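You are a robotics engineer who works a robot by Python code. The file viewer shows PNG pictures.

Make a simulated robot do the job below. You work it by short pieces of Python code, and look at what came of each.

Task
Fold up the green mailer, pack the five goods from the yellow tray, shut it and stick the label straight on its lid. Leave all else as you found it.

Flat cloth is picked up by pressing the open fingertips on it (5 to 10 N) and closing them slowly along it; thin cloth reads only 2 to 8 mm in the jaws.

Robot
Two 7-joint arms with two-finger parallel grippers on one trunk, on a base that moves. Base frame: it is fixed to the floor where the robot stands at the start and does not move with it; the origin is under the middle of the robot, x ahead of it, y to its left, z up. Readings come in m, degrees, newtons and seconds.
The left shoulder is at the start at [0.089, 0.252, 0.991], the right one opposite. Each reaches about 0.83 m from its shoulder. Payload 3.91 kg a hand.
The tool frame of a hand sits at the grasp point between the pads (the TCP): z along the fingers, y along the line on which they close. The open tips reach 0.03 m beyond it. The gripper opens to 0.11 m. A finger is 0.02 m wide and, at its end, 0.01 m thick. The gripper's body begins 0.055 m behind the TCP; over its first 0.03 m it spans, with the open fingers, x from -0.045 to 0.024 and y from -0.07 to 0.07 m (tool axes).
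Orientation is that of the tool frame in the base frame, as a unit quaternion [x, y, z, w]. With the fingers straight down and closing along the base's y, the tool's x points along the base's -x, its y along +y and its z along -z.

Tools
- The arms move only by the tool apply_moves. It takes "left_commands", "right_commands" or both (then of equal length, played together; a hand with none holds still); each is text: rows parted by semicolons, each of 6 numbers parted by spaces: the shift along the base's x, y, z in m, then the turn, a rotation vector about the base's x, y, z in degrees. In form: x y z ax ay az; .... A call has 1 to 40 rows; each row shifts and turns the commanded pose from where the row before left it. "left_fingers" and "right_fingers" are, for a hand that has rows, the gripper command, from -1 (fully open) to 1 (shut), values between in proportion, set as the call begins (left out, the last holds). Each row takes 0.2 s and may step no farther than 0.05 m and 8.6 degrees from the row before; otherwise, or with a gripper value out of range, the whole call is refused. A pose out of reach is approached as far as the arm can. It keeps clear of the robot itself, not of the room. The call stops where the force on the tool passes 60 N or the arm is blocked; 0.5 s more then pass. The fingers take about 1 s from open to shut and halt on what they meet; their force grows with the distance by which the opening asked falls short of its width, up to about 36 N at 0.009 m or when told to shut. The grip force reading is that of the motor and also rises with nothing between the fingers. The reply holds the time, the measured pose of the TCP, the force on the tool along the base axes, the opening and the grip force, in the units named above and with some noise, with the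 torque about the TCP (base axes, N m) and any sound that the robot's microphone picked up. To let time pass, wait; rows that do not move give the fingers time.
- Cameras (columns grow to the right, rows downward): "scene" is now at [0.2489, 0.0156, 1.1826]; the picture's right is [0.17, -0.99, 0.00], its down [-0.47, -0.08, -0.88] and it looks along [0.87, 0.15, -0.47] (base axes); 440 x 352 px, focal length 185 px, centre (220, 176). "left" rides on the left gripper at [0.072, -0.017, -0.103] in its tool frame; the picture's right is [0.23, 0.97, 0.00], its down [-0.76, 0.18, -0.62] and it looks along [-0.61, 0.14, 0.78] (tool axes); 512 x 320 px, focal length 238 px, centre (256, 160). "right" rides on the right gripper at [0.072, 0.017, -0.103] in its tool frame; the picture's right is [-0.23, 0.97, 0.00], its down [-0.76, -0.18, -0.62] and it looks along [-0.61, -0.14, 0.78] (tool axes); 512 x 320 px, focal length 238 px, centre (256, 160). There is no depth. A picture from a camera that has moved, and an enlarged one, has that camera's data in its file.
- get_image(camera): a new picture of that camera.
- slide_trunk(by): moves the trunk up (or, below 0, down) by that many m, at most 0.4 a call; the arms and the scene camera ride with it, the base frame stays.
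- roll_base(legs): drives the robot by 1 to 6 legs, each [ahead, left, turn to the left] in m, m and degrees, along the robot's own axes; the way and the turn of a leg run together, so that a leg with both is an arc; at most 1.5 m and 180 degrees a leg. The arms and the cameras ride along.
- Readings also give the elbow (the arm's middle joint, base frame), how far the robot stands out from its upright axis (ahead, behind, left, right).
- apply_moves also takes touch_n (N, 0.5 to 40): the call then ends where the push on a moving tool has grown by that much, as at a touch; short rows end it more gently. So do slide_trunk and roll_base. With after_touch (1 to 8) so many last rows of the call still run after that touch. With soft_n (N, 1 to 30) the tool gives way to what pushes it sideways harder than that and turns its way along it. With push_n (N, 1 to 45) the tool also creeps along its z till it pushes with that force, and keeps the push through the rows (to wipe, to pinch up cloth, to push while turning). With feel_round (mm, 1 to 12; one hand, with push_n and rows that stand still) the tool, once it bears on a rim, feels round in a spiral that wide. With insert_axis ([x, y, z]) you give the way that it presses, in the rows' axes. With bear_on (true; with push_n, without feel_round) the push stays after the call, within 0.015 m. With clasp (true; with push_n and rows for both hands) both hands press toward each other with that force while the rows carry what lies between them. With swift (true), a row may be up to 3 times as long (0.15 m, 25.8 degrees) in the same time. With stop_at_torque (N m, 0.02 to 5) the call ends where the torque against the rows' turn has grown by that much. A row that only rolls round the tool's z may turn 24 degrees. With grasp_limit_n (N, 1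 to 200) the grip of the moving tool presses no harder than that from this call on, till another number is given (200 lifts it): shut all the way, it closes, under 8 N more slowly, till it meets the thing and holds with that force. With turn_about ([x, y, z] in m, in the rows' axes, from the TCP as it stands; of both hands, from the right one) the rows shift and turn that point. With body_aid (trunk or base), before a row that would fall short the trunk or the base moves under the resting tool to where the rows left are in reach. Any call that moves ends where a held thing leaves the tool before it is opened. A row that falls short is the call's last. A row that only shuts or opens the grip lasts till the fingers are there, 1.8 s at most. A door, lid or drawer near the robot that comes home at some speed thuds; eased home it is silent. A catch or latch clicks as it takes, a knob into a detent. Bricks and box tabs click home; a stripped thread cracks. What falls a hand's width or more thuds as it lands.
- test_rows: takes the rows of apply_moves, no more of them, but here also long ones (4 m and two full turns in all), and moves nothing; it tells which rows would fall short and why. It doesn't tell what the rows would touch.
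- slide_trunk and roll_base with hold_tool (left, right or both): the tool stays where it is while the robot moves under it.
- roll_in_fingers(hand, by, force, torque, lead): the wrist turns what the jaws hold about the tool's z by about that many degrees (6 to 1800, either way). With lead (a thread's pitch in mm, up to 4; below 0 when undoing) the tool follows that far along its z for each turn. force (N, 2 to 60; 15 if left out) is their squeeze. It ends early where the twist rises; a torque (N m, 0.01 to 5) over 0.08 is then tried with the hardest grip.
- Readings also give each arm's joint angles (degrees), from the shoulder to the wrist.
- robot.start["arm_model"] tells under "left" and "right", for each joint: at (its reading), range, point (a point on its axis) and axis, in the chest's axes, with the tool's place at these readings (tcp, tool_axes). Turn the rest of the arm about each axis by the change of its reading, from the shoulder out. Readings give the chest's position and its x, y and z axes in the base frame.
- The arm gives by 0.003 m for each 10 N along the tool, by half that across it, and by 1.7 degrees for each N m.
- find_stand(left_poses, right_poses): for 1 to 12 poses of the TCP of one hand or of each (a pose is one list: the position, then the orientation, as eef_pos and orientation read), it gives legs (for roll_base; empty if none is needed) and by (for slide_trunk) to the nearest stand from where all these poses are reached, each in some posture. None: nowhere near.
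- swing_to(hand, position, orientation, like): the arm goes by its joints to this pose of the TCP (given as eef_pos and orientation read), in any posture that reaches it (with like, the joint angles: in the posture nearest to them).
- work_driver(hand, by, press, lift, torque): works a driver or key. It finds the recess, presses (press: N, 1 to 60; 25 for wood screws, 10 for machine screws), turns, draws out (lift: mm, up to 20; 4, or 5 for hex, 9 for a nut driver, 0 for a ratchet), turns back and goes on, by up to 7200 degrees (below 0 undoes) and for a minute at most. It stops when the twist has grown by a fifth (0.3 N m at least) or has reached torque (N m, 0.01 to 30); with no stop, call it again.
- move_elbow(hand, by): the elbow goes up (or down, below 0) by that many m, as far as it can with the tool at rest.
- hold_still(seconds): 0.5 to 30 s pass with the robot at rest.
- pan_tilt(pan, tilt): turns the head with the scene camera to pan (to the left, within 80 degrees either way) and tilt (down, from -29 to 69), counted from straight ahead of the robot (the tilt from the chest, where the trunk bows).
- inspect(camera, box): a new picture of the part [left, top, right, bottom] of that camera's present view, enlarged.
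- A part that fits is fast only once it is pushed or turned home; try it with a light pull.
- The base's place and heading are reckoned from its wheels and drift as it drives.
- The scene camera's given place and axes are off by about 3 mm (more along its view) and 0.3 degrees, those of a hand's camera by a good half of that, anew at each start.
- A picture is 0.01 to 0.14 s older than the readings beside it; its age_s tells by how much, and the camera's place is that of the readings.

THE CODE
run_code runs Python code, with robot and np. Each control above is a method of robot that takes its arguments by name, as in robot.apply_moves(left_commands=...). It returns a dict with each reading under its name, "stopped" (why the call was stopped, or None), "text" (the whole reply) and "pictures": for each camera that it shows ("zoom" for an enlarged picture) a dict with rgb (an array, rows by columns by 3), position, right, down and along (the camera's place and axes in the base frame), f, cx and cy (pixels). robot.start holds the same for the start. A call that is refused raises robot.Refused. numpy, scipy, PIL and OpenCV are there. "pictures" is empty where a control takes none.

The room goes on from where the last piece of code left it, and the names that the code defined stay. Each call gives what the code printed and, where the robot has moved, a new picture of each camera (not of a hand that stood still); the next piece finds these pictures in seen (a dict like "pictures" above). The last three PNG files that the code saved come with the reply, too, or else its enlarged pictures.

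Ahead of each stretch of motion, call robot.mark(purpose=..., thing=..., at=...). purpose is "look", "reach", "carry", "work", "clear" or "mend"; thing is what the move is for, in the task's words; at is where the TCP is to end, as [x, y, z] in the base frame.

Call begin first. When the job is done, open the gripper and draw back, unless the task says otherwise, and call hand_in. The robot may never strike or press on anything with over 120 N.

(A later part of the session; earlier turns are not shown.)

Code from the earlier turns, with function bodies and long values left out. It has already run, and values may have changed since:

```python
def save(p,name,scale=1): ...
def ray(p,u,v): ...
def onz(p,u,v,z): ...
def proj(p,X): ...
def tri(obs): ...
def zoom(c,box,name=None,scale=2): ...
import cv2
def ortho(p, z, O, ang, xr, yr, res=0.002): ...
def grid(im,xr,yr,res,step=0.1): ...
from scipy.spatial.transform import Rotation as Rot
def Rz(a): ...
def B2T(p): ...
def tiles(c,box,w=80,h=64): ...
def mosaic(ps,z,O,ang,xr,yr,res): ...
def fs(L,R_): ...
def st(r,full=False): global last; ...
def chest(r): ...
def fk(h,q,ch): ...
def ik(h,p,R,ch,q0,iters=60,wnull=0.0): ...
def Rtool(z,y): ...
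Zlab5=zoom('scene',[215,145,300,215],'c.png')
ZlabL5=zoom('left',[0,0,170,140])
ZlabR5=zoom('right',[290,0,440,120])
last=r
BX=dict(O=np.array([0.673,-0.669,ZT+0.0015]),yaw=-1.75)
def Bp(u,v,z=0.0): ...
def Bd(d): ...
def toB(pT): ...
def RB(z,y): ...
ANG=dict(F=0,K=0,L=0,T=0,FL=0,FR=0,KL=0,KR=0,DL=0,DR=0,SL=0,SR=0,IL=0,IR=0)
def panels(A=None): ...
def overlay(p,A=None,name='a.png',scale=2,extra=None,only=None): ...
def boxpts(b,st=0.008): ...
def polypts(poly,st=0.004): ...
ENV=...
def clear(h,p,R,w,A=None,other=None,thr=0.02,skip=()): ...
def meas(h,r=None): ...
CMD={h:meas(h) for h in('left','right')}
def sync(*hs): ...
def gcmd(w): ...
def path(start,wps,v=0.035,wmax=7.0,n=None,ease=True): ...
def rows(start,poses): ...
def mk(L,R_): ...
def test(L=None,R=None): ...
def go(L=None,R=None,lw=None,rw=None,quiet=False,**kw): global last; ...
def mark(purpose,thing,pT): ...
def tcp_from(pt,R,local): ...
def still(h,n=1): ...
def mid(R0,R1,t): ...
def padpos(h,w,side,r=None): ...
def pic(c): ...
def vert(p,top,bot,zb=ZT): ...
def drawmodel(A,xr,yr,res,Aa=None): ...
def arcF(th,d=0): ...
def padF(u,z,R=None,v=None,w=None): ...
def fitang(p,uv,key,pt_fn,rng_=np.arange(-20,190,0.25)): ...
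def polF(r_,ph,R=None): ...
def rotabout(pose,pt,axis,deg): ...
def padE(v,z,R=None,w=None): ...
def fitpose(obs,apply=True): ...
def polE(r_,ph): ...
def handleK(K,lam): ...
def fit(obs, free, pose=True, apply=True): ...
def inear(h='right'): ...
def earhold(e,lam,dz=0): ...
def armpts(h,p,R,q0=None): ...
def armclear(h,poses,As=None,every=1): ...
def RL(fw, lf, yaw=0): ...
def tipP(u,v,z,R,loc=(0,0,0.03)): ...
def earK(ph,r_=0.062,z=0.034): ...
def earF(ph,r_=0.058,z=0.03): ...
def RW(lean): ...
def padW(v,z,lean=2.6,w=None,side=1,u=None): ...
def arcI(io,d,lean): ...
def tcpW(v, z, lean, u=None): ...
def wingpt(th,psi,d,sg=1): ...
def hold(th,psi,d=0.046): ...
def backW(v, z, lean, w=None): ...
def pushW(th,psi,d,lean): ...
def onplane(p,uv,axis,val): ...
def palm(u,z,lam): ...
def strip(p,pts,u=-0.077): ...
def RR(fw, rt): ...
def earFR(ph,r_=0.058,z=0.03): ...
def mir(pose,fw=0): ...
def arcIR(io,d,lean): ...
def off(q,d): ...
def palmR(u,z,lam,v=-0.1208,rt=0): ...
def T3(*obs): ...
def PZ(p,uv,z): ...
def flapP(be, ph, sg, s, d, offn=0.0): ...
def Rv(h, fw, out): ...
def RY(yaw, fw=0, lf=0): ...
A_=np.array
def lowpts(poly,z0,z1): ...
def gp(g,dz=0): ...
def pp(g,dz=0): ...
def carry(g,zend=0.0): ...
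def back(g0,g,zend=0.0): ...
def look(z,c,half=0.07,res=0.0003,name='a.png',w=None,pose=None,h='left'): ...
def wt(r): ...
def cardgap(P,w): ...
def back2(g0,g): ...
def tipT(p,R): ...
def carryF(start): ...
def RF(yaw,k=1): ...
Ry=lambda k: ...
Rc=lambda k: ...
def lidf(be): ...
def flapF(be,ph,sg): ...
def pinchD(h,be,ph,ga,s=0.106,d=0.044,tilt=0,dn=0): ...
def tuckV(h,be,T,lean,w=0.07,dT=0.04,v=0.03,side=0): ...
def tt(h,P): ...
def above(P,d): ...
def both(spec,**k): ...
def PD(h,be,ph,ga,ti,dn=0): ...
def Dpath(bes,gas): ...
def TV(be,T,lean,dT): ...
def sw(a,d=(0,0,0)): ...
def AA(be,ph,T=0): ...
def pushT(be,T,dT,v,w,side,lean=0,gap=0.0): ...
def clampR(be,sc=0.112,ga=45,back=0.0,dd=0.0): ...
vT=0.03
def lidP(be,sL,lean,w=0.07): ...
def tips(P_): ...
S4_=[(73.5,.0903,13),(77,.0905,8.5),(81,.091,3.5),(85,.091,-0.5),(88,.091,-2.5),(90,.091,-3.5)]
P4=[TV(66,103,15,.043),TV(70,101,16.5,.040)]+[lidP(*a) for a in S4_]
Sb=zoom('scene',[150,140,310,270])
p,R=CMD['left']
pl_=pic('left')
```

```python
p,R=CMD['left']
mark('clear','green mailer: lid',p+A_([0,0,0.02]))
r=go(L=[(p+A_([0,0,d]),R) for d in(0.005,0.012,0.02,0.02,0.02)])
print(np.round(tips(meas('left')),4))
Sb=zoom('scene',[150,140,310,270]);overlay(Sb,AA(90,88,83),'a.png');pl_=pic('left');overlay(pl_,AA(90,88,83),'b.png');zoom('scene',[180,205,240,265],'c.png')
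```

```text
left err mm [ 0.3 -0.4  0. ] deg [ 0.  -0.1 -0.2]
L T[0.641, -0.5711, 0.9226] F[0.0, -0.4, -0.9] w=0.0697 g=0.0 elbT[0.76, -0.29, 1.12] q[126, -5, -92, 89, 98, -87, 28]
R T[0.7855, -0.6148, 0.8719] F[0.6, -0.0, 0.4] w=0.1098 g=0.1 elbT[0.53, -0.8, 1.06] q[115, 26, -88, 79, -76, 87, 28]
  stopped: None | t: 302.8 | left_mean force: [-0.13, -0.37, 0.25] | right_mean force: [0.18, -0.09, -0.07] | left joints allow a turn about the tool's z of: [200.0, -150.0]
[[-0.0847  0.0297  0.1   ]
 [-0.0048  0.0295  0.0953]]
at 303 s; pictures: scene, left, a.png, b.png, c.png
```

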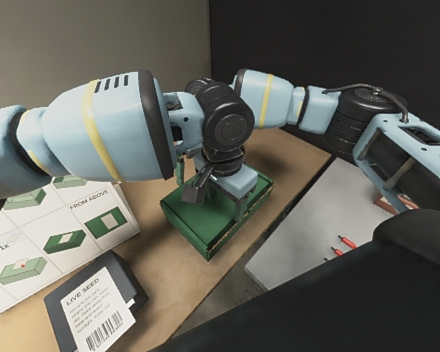

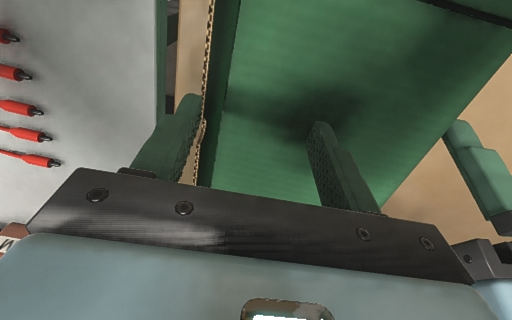

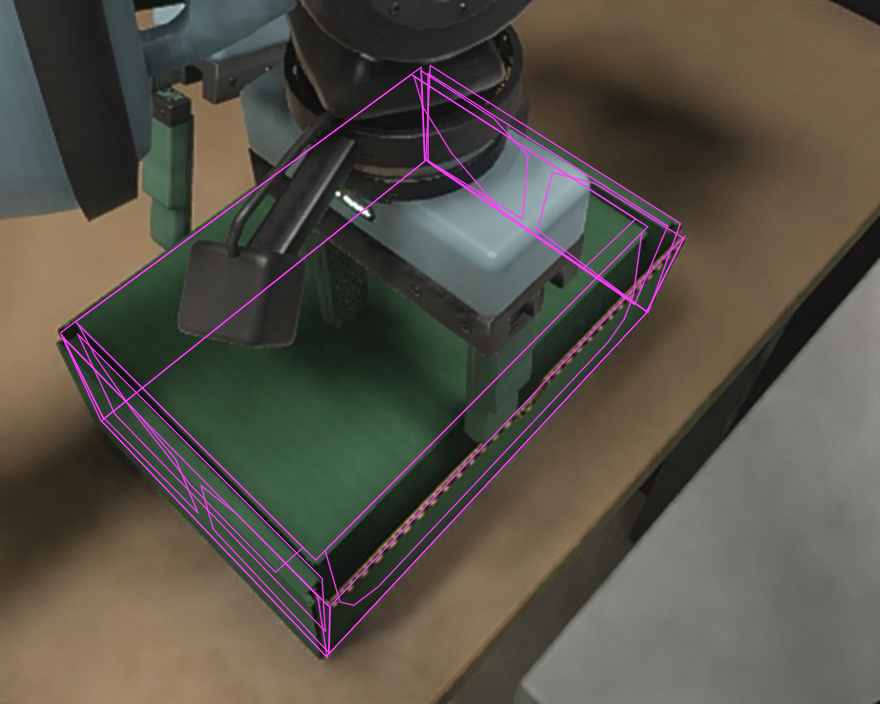

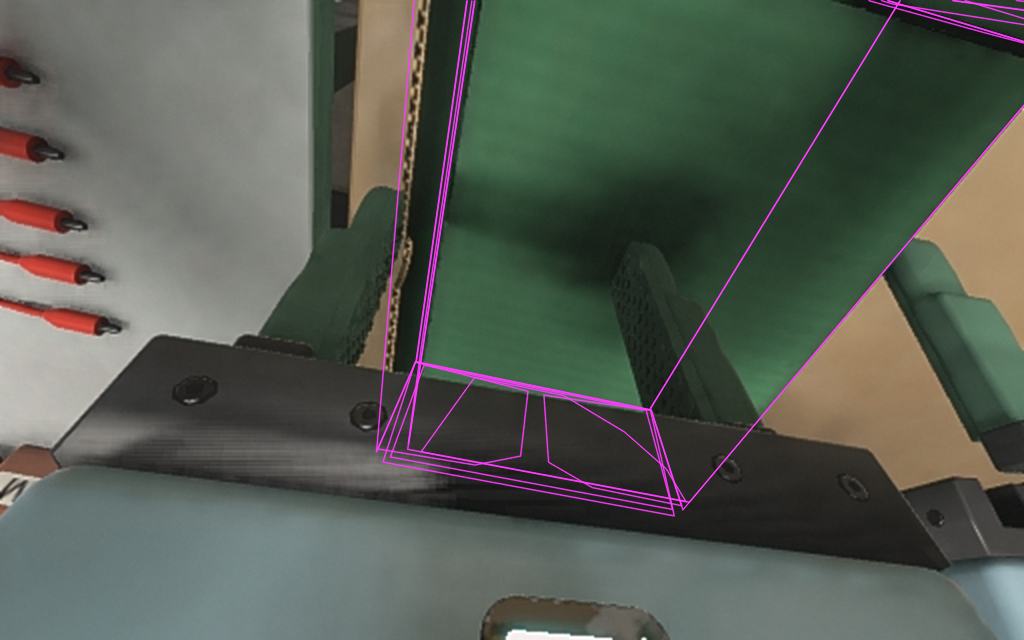

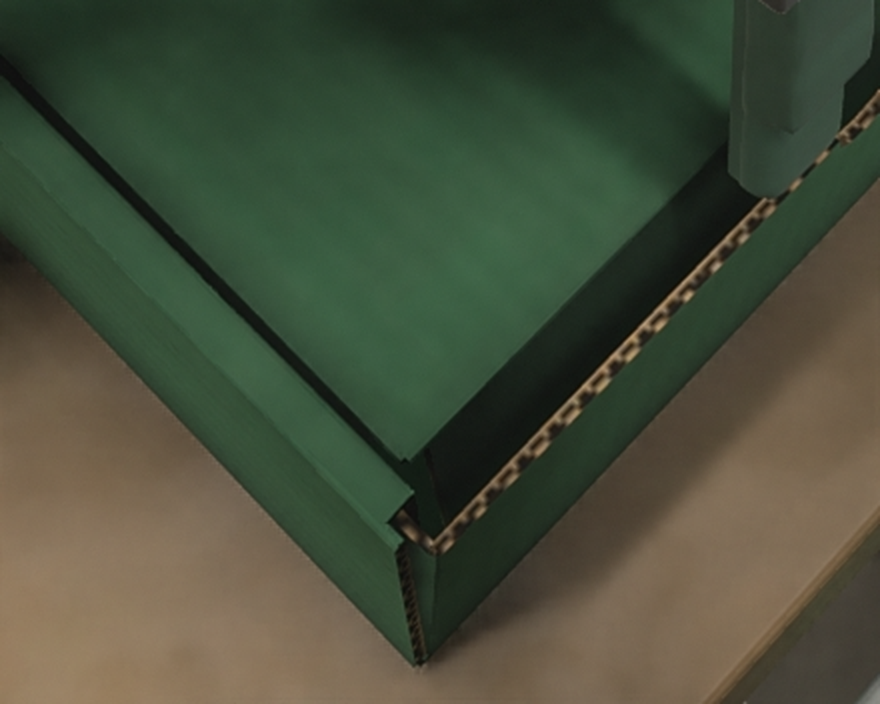

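```python
import inspect as _ins
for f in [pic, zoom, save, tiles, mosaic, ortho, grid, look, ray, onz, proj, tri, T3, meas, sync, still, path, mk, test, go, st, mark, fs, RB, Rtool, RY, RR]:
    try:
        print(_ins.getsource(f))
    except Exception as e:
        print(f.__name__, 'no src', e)
print(ENV)
print(BX)
```

```text
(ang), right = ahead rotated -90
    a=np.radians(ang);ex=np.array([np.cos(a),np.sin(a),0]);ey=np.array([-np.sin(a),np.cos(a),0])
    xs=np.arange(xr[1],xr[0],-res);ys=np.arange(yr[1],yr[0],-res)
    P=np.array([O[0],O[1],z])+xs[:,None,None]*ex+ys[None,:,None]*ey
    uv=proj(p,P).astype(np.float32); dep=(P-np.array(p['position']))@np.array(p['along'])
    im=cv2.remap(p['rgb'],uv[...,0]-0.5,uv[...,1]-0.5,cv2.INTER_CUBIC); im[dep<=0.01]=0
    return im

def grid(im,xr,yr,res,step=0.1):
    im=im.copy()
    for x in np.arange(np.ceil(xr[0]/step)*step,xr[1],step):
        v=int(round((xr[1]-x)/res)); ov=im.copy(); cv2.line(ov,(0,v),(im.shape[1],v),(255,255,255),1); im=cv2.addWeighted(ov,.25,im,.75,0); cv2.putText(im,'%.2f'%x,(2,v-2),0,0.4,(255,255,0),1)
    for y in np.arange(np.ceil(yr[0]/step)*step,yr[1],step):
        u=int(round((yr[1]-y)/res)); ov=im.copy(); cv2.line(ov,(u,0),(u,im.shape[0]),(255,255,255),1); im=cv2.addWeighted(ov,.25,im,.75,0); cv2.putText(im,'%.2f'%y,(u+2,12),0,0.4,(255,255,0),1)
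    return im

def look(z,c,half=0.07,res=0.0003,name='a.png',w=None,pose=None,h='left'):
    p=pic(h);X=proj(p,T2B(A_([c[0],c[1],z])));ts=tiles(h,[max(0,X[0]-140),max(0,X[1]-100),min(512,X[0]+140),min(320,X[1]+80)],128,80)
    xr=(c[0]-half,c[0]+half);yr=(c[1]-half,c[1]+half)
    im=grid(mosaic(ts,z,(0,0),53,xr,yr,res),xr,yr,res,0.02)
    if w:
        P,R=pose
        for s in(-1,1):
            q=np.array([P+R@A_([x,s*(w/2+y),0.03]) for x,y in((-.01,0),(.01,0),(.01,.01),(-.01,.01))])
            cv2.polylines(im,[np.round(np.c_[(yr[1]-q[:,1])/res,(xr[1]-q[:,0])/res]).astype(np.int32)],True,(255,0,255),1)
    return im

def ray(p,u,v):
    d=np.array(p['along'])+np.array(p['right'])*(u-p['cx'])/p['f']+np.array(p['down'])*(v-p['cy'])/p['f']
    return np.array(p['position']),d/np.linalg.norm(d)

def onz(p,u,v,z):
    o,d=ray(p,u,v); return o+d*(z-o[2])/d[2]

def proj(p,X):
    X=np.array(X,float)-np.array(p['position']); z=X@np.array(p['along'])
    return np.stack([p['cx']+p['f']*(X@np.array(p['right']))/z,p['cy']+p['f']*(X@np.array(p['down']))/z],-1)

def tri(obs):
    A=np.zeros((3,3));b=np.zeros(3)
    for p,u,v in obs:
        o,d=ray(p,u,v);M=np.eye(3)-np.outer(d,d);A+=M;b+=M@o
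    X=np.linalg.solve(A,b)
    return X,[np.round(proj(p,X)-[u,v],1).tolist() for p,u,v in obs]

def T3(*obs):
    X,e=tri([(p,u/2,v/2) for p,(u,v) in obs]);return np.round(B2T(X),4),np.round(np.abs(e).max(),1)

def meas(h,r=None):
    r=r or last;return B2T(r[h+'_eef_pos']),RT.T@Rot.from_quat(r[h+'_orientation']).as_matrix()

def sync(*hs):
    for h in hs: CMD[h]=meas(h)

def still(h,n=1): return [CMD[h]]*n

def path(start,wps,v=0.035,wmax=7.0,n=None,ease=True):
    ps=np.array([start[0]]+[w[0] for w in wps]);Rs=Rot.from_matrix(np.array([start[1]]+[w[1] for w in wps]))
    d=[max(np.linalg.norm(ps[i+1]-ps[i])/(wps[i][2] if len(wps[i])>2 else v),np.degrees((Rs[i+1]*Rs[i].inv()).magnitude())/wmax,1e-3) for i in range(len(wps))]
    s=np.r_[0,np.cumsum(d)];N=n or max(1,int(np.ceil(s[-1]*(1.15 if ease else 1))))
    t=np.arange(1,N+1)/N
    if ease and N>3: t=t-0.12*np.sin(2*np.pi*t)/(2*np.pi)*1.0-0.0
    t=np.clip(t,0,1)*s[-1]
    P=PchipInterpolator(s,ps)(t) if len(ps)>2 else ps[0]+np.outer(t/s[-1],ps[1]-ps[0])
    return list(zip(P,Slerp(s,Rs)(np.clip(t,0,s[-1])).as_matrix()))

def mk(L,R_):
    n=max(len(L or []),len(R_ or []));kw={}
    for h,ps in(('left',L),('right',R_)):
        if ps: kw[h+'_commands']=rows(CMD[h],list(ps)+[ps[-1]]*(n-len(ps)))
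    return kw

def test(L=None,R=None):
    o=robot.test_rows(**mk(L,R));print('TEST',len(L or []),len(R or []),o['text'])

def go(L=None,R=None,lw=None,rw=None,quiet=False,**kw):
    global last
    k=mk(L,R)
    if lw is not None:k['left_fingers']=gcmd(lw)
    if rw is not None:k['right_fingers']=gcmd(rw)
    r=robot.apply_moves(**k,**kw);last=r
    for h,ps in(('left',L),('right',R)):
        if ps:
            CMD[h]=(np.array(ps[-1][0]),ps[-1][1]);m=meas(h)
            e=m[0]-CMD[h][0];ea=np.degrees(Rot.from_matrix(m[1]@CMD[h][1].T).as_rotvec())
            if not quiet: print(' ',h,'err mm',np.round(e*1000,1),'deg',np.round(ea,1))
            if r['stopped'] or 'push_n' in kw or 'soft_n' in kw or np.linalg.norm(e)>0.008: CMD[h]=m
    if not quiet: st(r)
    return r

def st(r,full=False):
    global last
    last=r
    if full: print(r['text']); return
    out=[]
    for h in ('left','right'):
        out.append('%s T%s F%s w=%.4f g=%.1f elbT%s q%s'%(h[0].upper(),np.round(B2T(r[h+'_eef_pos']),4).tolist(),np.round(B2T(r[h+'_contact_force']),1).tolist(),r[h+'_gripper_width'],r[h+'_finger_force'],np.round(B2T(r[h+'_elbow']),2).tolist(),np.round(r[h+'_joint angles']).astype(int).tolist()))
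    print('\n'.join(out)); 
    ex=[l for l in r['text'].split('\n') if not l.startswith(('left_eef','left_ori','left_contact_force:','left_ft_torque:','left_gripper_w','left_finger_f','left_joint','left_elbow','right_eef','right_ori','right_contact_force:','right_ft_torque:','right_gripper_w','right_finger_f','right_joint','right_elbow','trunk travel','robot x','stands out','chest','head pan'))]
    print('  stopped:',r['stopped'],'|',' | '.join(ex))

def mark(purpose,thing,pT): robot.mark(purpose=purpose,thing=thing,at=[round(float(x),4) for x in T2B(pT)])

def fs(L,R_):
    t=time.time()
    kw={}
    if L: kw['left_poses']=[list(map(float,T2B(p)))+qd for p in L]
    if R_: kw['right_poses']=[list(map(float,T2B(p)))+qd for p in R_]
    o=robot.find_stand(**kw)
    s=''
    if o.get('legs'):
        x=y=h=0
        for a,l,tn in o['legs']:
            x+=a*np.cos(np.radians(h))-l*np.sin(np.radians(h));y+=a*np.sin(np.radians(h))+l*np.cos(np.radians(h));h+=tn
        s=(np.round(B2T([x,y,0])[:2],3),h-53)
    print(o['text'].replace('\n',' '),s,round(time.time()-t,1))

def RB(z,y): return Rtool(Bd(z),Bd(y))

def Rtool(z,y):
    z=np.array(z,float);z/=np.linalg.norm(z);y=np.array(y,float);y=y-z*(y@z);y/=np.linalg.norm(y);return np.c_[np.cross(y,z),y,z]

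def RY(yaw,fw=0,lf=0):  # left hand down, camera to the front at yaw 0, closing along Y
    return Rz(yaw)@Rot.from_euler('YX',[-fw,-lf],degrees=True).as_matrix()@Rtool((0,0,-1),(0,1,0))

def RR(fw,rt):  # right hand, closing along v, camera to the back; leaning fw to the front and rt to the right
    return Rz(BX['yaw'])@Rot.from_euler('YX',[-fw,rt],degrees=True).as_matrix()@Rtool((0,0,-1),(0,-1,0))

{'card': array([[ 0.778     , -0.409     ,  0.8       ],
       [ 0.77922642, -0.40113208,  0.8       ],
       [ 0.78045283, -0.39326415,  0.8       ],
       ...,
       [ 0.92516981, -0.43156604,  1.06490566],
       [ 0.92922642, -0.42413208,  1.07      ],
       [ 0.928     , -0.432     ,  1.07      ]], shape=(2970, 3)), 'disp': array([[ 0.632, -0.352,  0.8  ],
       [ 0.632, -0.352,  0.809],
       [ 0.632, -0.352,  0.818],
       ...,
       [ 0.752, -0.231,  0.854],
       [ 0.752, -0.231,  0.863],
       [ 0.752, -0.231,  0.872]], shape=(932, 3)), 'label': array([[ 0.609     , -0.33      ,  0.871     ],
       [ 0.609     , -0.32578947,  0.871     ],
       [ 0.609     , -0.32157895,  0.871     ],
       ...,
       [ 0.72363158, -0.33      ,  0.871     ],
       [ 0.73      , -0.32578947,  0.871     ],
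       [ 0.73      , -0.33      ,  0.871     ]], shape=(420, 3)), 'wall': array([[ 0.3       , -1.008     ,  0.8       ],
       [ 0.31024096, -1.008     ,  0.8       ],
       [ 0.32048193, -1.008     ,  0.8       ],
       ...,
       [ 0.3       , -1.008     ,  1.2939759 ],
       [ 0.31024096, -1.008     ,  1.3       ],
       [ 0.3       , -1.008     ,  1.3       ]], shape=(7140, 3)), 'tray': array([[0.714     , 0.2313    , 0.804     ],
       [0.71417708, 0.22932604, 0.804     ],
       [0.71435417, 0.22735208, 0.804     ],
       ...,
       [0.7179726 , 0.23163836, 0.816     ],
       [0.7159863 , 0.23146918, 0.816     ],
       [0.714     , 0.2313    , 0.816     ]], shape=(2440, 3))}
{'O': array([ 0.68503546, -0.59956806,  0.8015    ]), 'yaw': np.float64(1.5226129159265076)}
at 303 s; pictures: none, as the robot has not moved
```

```python
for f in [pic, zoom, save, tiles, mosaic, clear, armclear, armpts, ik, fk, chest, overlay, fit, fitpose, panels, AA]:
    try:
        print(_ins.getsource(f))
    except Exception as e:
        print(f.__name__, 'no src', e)
p=pic('scene'); save(cv2.resize(p['rgb'],None,fx=2.5,fy=2.5,interpolation=cv2.INTER_CUBIC),'a.png')
for i,Z in enumerate([Zlab5,ZlabL5,ZlabR5]):
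    print(type(Z), (Z['rgb'].shape if isinstance(Z,dict) else len(Z)))
print(last['text'])
```

```text
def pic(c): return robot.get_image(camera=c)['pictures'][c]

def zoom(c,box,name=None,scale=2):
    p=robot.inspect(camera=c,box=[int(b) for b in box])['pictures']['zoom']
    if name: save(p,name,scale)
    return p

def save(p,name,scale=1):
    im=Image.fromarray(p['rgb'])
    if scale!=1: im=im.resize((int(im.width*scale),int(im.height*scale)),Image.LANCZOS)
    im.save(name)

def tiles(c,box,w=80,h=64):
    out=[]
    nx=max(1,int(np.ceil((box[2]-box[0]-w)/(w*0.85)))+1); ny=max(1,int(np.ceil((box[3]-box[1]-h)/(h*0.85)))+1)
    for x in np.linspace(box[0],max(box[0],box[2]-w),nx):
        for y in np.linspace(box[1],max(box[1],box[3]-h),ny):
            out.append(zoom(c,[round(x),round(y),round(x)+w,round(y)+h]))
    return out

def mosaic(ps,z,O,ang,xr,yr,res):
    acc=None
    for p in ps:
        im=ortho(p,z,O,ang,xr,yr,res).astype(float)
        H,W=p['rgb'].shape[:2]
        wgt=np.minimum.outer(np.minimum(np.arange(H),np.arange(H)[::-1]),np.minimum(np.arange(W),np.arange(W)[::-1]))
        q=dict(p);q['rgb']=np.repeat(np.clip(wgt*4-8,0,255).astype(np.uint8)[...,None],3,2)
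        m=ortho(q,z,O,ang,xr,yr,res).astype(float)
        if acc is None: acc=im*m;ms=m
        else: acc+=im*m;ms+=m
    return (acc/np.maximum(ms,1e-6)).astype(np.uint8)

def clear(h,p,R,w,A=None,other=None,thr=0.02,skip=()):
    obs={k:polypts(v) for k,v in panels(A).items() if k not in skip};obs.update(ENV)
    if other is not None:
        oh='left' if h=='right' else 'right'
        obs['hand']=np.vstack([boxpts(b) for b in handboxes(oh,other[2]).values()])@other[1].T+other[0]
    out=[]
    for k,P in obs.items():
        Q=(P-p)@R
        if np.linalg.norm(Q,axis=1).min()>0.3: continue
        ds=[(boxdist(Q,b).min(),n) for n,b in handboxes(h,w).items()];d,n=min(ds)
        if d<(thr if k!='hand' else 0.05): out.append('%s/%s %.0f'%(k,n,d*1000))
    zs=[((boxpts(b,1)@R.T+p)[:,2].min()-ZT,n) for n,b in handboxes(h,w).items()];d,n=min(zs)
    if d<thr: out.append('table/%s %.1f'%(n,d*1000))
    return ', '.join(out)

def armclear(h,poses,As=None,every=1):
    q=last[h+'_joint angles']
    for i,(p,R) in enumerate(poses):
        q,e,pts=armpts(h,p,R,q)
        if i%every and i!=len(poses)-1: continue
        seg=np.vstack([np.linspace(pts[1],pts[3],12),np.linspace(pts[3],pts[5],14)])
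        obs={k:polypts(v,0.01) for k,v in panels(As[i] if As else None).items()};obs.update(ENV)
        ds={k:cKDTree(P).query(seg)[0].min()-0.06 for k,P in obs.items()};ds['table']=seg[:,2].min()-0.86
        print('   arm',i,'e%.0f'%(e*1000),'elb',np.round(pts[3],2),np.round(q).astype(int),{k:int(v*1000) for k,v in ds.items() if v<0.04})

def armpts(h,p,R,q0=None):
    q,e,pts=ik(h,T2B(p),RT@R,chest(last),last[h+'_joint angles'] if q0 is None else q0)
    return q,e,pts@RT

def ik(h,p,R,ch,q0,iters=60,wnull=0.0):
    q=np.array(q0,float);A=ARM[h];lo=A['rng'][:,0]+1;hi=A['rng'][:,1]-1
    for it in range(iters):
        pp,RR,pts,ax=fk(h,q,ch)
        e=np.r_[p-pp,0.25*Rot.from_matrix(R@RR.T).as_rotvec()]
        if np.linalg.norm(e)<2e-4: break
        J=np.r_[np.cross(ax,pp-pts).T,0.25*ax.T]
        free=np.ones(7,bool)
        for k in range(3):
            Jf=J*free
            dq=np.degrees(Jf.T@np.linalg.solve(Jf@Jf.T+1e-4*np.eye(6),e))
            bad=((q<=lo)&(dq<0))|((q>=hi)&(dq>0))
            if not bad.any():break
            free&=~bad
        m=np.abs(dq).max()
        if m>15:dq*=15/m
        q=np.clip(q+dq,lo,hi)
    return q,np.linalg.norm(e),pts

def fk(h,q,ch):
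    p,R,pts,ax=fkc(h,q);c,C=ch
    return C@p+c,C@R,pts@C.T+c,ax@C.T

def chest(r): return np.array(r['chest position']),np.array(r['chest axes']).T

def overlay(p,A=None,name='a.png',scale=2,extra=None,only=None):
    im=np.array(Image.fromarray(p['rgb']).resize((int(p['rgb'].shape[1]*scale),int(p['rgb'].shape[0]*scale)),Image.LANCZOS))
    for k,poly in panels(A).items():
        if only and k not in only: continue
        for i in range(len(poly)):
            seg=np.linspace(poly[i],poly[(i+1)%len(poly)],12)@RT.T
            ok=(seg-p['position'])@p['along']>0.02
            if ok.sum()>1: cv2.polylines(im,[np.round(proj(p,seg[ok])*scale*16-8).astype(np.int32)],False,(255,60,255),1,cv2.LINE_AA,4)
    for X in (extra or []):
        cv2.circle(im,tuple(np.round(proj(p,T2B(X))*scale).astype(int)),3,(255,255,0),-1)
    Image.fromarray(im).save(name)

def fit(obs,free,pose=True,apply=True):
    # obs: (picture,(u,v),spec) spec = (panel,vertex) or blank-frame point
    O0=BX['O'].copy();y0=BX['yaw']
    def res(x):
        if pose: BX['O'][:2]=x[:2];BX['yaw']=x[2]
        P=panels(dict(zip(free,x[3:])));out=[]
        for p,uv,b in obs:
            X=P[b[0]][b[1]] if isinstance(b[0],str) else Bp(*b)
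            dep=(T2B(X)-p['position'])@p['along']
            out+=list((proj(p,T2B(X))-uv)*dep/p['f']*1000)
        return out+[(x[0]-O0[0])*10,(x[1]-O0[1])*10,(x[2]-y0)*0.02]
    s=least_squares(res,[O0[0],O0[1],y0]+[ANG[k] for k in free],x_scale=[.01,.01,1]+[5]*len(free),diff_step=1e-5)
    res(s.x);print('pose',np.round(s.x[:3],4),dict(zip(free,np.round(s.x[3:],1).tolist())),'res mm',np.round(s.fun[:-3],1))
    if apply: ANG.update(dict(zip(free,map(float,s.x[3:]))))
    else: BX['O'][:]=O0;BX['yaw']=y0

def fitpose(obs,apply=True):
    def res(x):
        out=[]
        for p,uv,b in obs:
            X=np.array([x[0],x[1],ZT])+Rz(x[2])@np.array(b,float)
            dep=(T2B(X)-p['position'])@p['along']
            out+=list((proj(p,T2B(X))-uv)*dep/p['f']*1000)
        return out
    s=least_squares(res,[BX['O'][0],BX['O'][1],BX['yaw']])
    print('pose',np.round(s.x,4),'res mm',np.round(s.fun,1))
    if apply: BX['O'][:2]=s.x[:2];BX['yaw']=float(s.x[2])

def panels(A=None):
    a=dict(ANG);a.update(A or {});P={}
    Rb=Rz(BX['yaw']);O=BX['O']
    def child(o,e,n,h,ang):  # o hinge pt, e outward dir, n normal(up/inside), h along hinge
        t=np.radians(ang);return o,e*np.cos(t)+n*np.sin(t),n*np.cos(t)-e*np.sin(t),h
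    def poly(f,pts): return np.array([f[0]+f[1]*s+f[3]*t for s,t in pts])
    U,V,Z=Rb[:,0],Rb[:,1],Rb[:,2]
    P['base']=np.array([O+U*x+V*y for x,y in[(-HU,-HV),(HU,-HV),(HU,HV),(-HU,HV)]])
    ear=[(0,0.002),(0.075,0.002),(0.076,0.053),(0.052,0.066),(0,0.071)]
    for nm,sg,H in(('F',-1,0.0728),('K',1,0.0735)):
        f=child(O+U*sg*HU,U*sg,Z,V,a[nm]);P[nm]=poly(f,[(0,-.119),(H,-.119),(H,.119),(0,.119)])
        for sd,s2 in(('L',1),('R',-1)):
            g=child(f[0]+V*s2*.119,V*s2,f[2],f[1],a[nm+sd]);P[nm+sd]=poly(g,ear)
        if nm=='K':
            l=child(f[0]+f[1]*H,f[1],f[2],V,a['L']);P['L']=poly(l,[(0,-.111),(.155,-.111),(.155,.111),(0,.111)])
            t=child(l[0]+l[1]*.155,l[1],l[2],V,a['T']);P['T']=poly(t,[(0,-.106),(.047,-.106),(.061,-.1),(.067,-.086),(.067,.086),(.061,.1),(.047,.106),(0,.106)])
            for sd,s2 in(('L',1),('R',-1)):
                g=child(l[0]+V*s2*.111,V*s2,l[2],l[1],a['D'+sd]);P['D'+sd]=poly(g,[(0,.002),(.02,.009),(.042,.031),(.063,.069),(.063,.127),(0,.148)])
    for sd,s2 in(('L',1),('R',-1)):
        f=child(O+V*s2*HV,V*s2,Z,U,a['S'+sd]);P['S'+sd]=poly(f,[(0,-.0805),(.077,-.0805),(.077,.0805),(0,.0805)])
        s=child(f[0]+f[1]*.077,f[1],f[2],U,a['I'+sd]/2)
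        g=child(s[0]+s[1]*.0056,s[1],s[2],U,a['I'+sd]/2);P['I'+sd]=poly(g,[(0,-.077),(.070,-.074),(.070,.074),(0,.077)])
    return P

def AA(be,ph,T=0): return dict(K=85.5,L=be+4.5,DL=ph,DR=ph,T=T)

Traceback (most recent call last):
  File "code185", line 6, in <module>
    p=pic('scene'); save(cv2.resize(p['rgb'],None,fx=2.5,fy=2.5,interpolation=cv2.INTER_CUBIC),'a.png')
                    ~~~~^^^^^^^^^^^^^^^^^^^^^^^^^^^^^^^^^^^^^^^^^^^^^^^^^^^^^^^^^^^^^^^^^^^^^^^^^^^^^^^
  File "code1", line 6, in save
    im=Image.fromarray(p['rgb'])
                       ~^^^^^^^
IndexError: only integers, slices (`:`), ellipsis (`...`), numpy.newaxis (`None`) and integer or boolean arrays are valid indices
at 303 s; pictures: none, as the robot has not moved
```

```python
p=pic('scene'); save(p,'a.png',2.5)
for i,Z in enumerate([Zlab5,ZlabL5,ZlabR5]):
    print(type(Z), (Z['rgb'].shape if isinstance(Z,dict) else len(Z)))
save(Zlab5,'b.png',2); save(ZlabL5,'c.png',2)
print(last['text'])
```

```text
<class 'dict'> (352, 440, 3)
<class 'dict'> (320, 512, 3)
<class 'dict'> (320, 512, 3)
t: 302.8
left_eef_pos: [0.8419, 0.1682, 0.9226]
left_orientation: [0.306, 0.952, -0.028, -0.009]
left_contact_force: [0.3, -0.2, -0.9]
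left_mean force: [-0.13, -0.37, 0.25]
left_ft_torque: [0.0, 0.05, 0.03]
left_gripper_width: 0.0697
left_finger_force: 0.0
left_joint angles: [125.9, -5.1, -91.5, 88.8, 98.5, -86.7, 27.8]
left_elbow: [0.6878, 0.4389, 1.1188]
right_eef_pos: [0.9637, 0.2573, 0.8719]
right_orientation: [0.878, 0.448, -0.125, -0.111]
right_contact_force: [0.4, 0.5, 0.4]
right_mean force: [0.18, -0.09, -0.07]
right_ft_torque: [-0.02, 0.0, -0.01]
right_gripper_width: 0.1098
right_finger_force: 0.1
right_joint angles: [114.8, 26.4, -87.6, 79.0, -75.9, 86.7, 27.8]
right_elbow: [0.9522, -0.0587, 1.0606]
left joints allow a turn about the tool's z of: [200.0, -150.0]
trunk travel left (down, up): [-0.351, 0.163]
robot x, y, heading: [0.4394, 0.0699, 29.9]
stands out: [0.671, 0.305, 0.312, 0.442]
chest position: [0.4864, 0.0995, 1.099]
chest axes: [[0.7454, 0.4316, -0.5081], [-0.5011, 0.8654, 0.0], [0.4396, 0.2546, 0.8613]]
head pan, tilt: [-22.0, 49.9]
at 303 s; pictures: a.png, b.png, c.png
```

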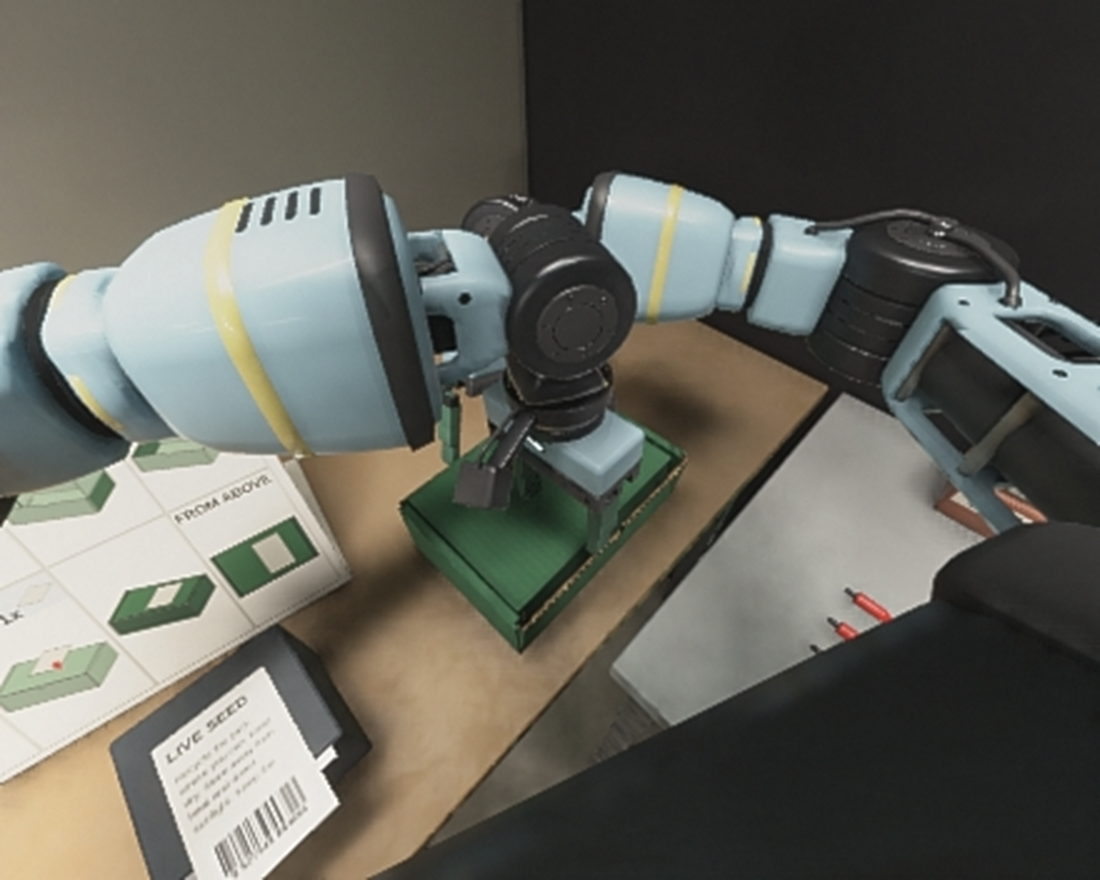

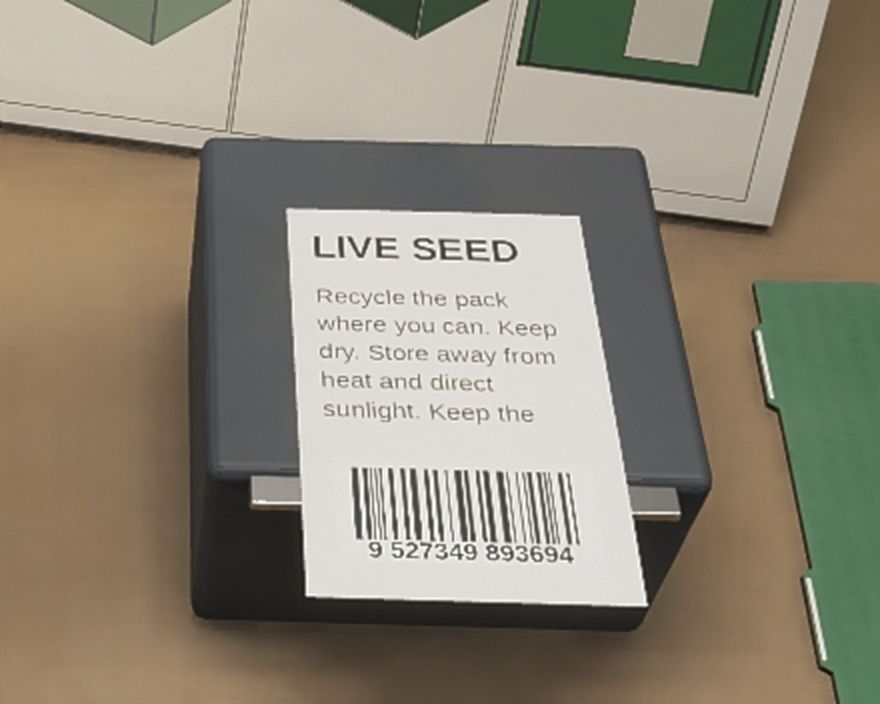

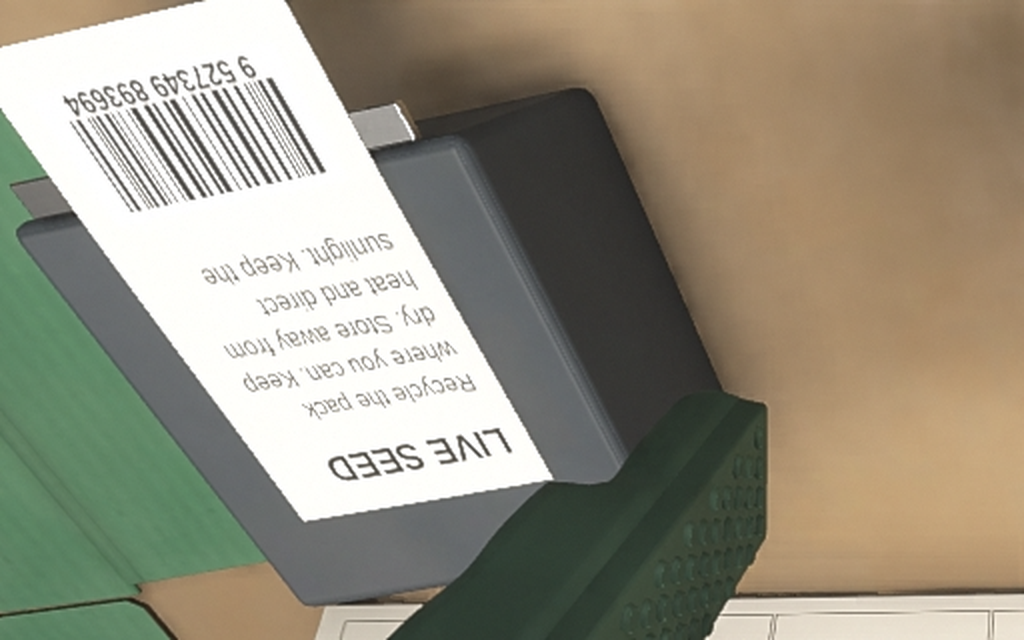

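```python
Zc1=zoom('scene',[0,176,150,310],'a.png',2)
Zl6=zoom('scene',[40,240,160,336],'b.png',2)
Zc2=zoom('scene',[0,225,75,295],'c.png',2)
```

```text
at 303 s; pictures: a.png, b.png, c.png
```

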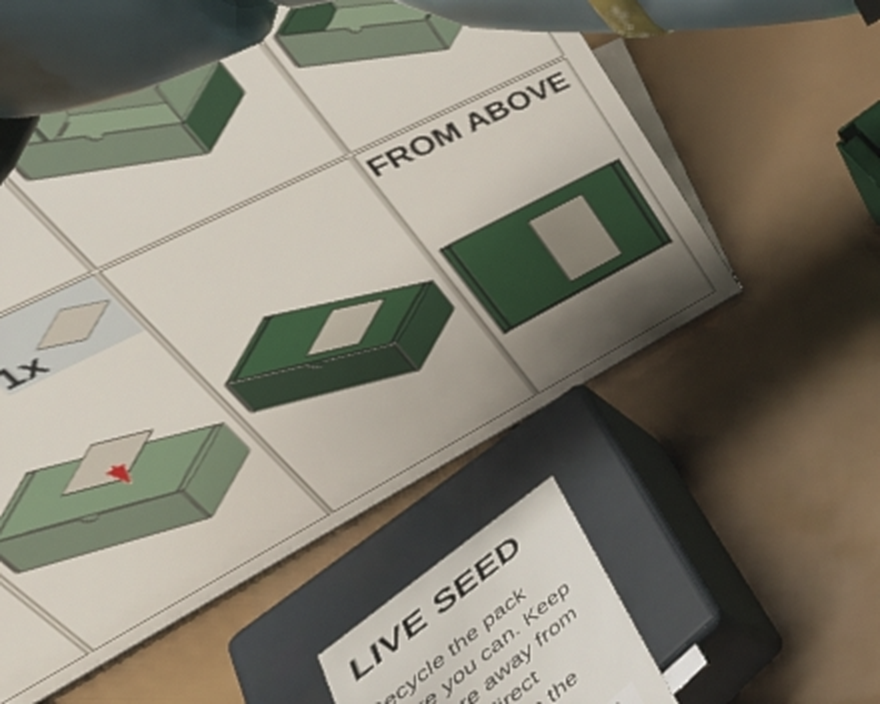

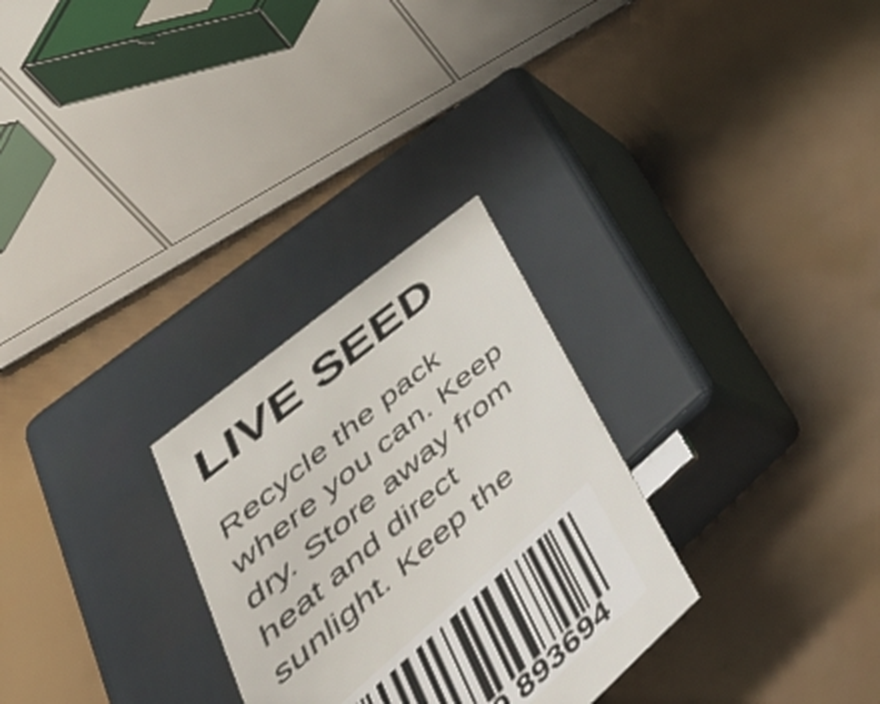

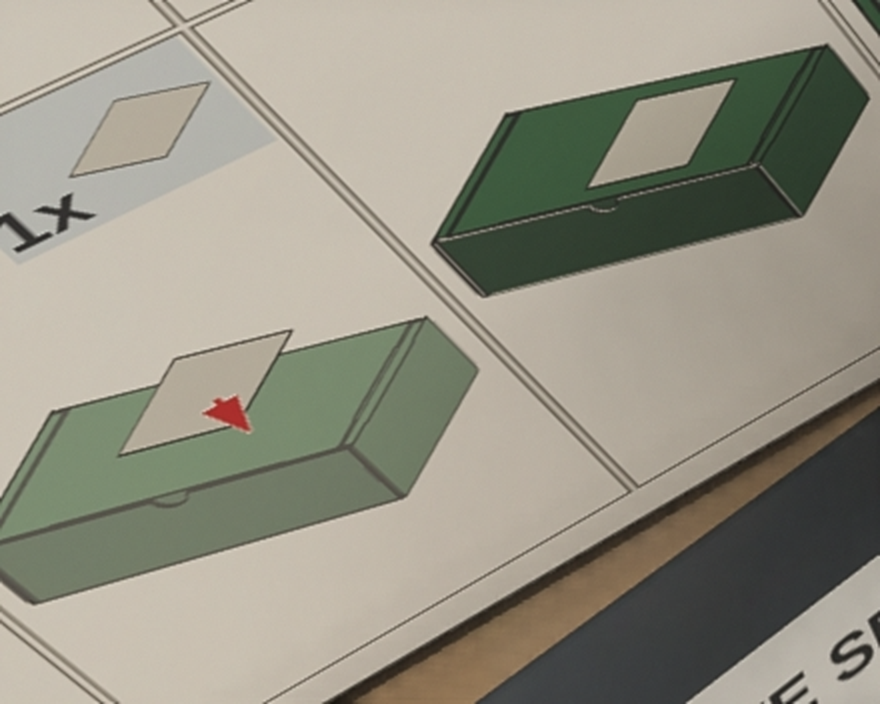

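```python
save(ZlabR5,'a.png',2)
for nm,o in dict(BL=[(Zlab5,(286,209)),(ZlabL5,(553,479))],BR=[(Zlab5,(580,215)),(ZlabL5,(304,521))]).items():
    print(nm,T3(*o))
for nm,o in dict(BL=[(Zlab5,(286,209)),(Zl6,(151,445))],BR=[(Zlab5,(580,215)),(Zl6,(479,195))],FR=[(Zlab5,(648,606)),(Zl6,(699,598))]).items():
    print(nm,T3(*o))
for Z in (Zlab5,ZlabL5,ZlabR5,Zl6): print(np.round(B2T(Z['position']),3))
Zl7=zoom('scene',[50,256,170,352],'b.png',2)
```

```text
BL (array([ 0.7194, -0.2531,  0.8748]), np.float64(0.3))
BR (array([ 0.72  , -0.3308,  0.8739]), np.float64(0.4))
BL (array([ 0.7109, -0.2515,  0.885 ]), np.float64(1.0))
BR (array([ 0.7098, -0.3267,  0.8864]), np.float64(0.5))
FR (array([ 0.5977, -0.3262,  0.8856]), np.float64(1.3))
[ 0.395 -0.204  1.25 ]
[ 0.619 -0.062  1.153]
[ 0.493 -0.361  1.242]
[ 0.496 -0.411  1.255]
at 303 s; pictures: a.png, b.png
```

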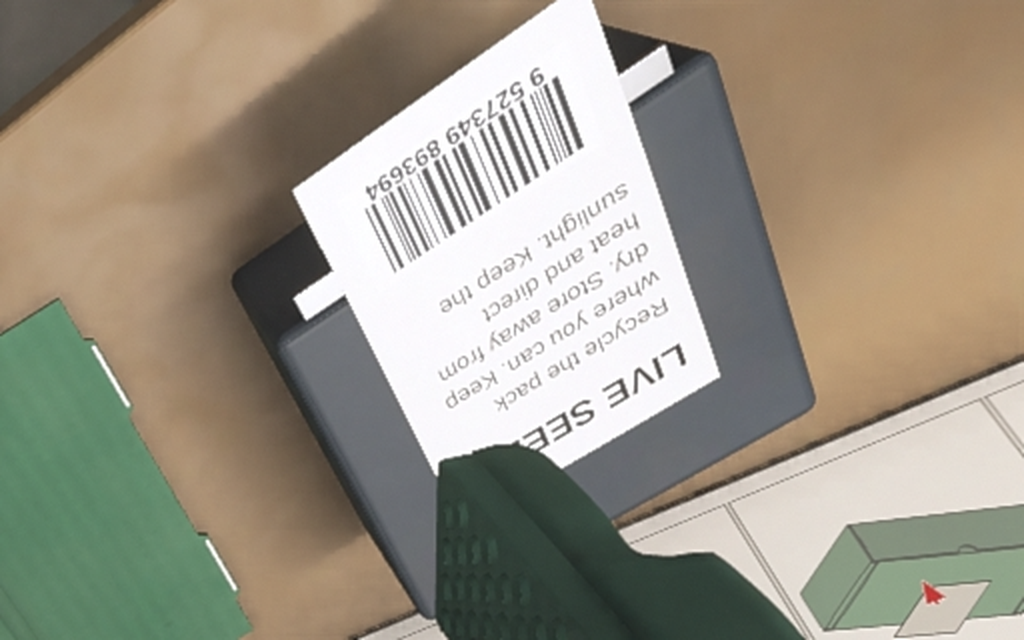

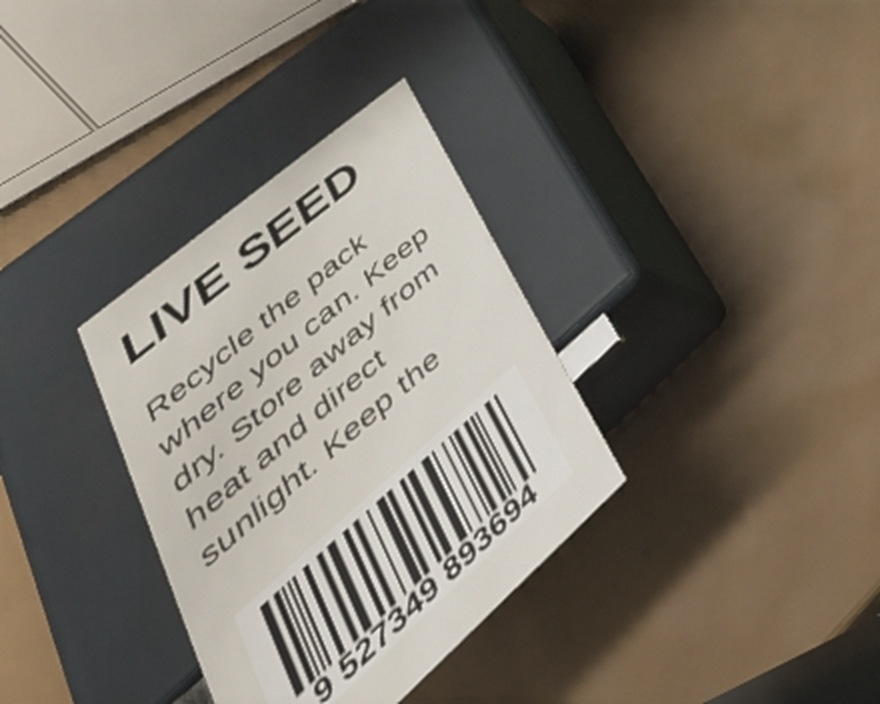

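```python
H=cv2.getPerspectiveTransform(np.float32([(440,248),(620,159),(672,241),(506,333)]),np.float32([(0.083,0.122),(0.083,-0.122),(-0.083,-0.122),(-0.083,0.122)]))
print('card label corners (u,v)',np.round(cv2.perspectiveTransform(np.float32([[(529,220),(583,195),(622,252),(572,281)]]),H)[0],3))
print('BL',T3((Zlab5,(286,209)),(ZlabL5,(553,479)),(ZlabR5,(720,377))))
print('FR',T3((Zlab5,(648,606)),(ZlabR5,(292,189))))
print('lipL front',T3((Zlab5,(251,504)),(ZlabL5,(398,103)),(ZlabR5,(668,46))))
print('lipR front',T3((Zlab5,(680,514)),(ZlabL5,(10,186)),(ZlabR5,(292,296))))
print('disp FL',T3((Zlab5,(209,474)),(ZlabL5,(463,143)),(ZlabR5,(713,62))))
for z in(0.872,0.876,0.88):
    print(z,[np.round(B2T(onz(Zlab5,u/2,v/2,z))[:2],4).tolist() for u,v in[(286,209),(580,215),(648,606),(306,596)]])
    print('   now',[np.round(B2T(onz(Zl7,u/2,v/2,z))[:2],4).tolist() for u,v in[(77,328),(404,77),(627,479)]])
def RL(beta,yaw=0): # left hand closing along Y, camera at the back, wrist leaning back by beta
    b=np.radians(beta);return Rz(yaw)@Rtool((-np.sin(b),0,-np.cos(b)),(0,-1,0))
print(np.round(RL(10),2)); print(np.round(CMD['left'][1],2))
for be in(0,10,20):
    R=RL(be);tip=A_([0.615,-0.29,0.870]);P=tip-R[:,2]*0.03
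    L=path(CMD['left'],[(A_([0.66,-0.48,0.97]),mid(CMD['left'][1],R,0.5)),(P+A_([0.02,0,0.06]),R),(P,R)])
    print('beta',be);test(L);armclear('left',L,every=100)
```

```text
card label corners (u,v) [[ 0.061  0.018]
 [ 0.057 -0.055]
 [-0.058 -0.056]
 [-0.06   0.019]]
BL (array([ 0.7185, -0.2517,  0.8774]), np.float64(2.7))
FR (array([ 0.6027, -0.3279,  0.879 ]), np.float64(3.9))
lipL front (array([ 0.6291, -0.2398,  0.8758]), np.float64(4.5))
lipR front (array([ 0.6288, -0.3398,  0.8755]), np.float64(3.4))
disp FL (array([ 0.6392, -0.2309,  0.8737]), np.float64(5.6))
0.872 [[0.7216, -0.2534], [0.7219, -0.3316], [0.6047, -0.331], [0.6048, -0.2531]]
   now [[0.7191, -0.2455], [0.7189, -0.3231], [0.6022, -0.3231]]
0.876 [[0.7181, -0.2528], [0.7185, -0.3302], [0.6025, -0.3296], [0.6026, -0.2526]]
   now [[0.7167, -0.2472], [0.7165, -0.324], [0.601, -0.3241]]
0.88 [[0.7147, -0.2523], [0.715, -0.3289], [0.6002, -0.3283], [0.6004, -0.2521]]
   now [[0.7144, -0.249], [0.7142, -0.3249], [0.5999, -0.325]]
[[ 0.98  0.   -0.17]
 [ 0.   -1.    0.  ]
 [-0.17  0.   -0.98]]
[[-0.03  1.   -0.06]
 [ 1.    0.03 -0.  ]
 [ 0.   -0.06 -1.  ]]
beta 0
TEST 18 0 left hand would fall short: row 15, 16, 17, 18 (row 15: joint 4 at its end (1 is at the shoulder); short by 0.004 m and 1.0 degrees; the last pose is in reach with the trunk moved by 0.1 m; with body_aid the robot looks for a place from which the rows are in reach)
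   arm 0 e0 elb [ 0.77 -0.28  1.12] [127  -4 -91  91  99 -88  23] {}
   arm 17 e27 elb [ 0.82 -0.07  1.13] [129  33 -98 143  96 -83 -48] {}
beta 10
TEST 18 0 left hand would fall short: row 18 (row 18: joint 4 at its end (1 is at the shoulder); short by 0.011 m and 0.0 degrees; the last pose is in reach with the trunk moved by 0.05 m; with body_aid the robot looks for a place from which the rows are in reach)
   arm 0 e0 elb [ 0.77 -0.28  1.12] [126  -3 -90  91  99 -87  23] {}
   arm 17 e8 elb [ 0.81 -0.03  1.06] [114  41 -84 143  97 -90 -55] {}
beta 20
TEST 18 0 every row is in reach
   arm 0 e0 elb [ 0.77 -0.28  1.12] [126  -3 -90  91  99 -87  23] {}
   arm 17 e0 elb [ 0.8  -0.01  1.03] [106  45 -78 140 103 -90 -62] {}
at 303 s; pictures: scene
```

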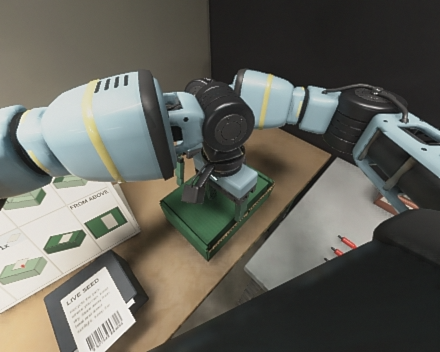

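```python
ANG.update(K=85.5,L=94.5,T=83,DL=88,DR=88,F=86)
BETA=22
RLab=RY(0,-BETA)
tipL=A_([0.611,-0.2856,0.872]);Ppre=tipL+A_([0,0,0.032])-RLab[:,2]*0.03
L=path(CMD['left'],[(A_([0.645,-0.53,0.955]),mid(CMD['left'][1],RLab,0.15)),(A_([0.635,-0.38,0.962]),mid(CMD['left'][1],RLab,0.75)),(Ppre,RLab)])
RH=RR(-5,45)
def edgeP(u,v,z,R): # TCP so that the lowest outer tip edge of the shut fingers is at the point
    s=1 if R[2,1]<0 else -1
    return Bp(u,v,0)*A_([1,1,0])+A_([0,0,z])-R@A_([0,s*0.01,0.03])
Ph=edgeP(0.045,-0.096,0.875+0.012,RH)
p0,R0=CMD['right']
Rr=path(CMD['right'],[(p0+Bd([0.014,-0.005,0.012]),R0,0.015),(p0+Bd([0.014,-0.04,0.062]),mid(R0,RH,0.3),0.025),(Ph+Bd([0.02,0,0.018]),mid(R0,RH,0.85),0.025),(Ph,RH,0.02)],n=len(L))
test(L,Rr)
armclear('left',L,every=4);armclear('right',Rr,every=4)
for i,((pl,Rl),(pr,Rr_)) in enumerate(zip(L,Rr)):
    print(i,'L:',clear('left',pl,Rl,0.10,other=(pr,Rr_,max(0,0.11-0.022*i))),'| R:',clear('right',pr,Rr_,max(0,0.11-0.022*i)))
```

```text
TEST 15 15 every row is in reach
   arm 0 e0 elb [ 0.77 -0.27  1.13] [127  -2 -90  92 101 -88  34] {}
   arm 4 e0 elb [ 0.8  -0.22  1.14] [129   8 -89 104 108 -89  58] {}
   arm 8 e0 elb [ 0.81 -0.15  1.14] [130  20 -89 116 115 -85  84] {}
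   arm 12 e0 elb [ 0.81 -0.05  1.14] [130  36 -92 132 117 -80 105] {}
   arm 14 e0 elb [0.8  0.   1.12] [129  46 -95 140 115 -77 113] {}
   arm 0 e0 elb [ 0.53 -0.79  1.06] [115  25 -87  77 -76  87  27] {}
   arm 4 e0 elb [ 0.53 -0.8   1.07] [117  26 -84  73 -71  91  23] {}
   arm 8 e0 elb [ 0.51 -0.82  1.07] [116  32 -80  69 -64  93  16] {}
   arm 12 e0 elb [ 0.46 -0.85  1.05] [110  41 -76  74 -57  93  12] {}
   arm 14 e0 elb [ 0.44 -0.86  1.04] [107  44 -75  77 -55  91  11] {}
0 L: hand/rail 47 | R: K/f- 10, L/f- 10
1 L:  | R: K/f- 15, L/f- 15
2 L:  | R: K/f- 16, L/f- 16
3 L:  | R: K/f+ 16, L/f+ 16
4 L:  | R: K/f+ 16, L/f+ 16
5 L:  | R: 
6 L:  | R: 
7 L:  | R: 
8 L:  | R: 
9 L:  | R: 
10 L:  | R: 
11 L:  | R: 
12 L:  | R: 
13 L:  | R: L/f+ 19
14 L:  | R: L/f+ 11, DR/f+ 19, IR/f+ 19
at 303 s; pictures: scene
```

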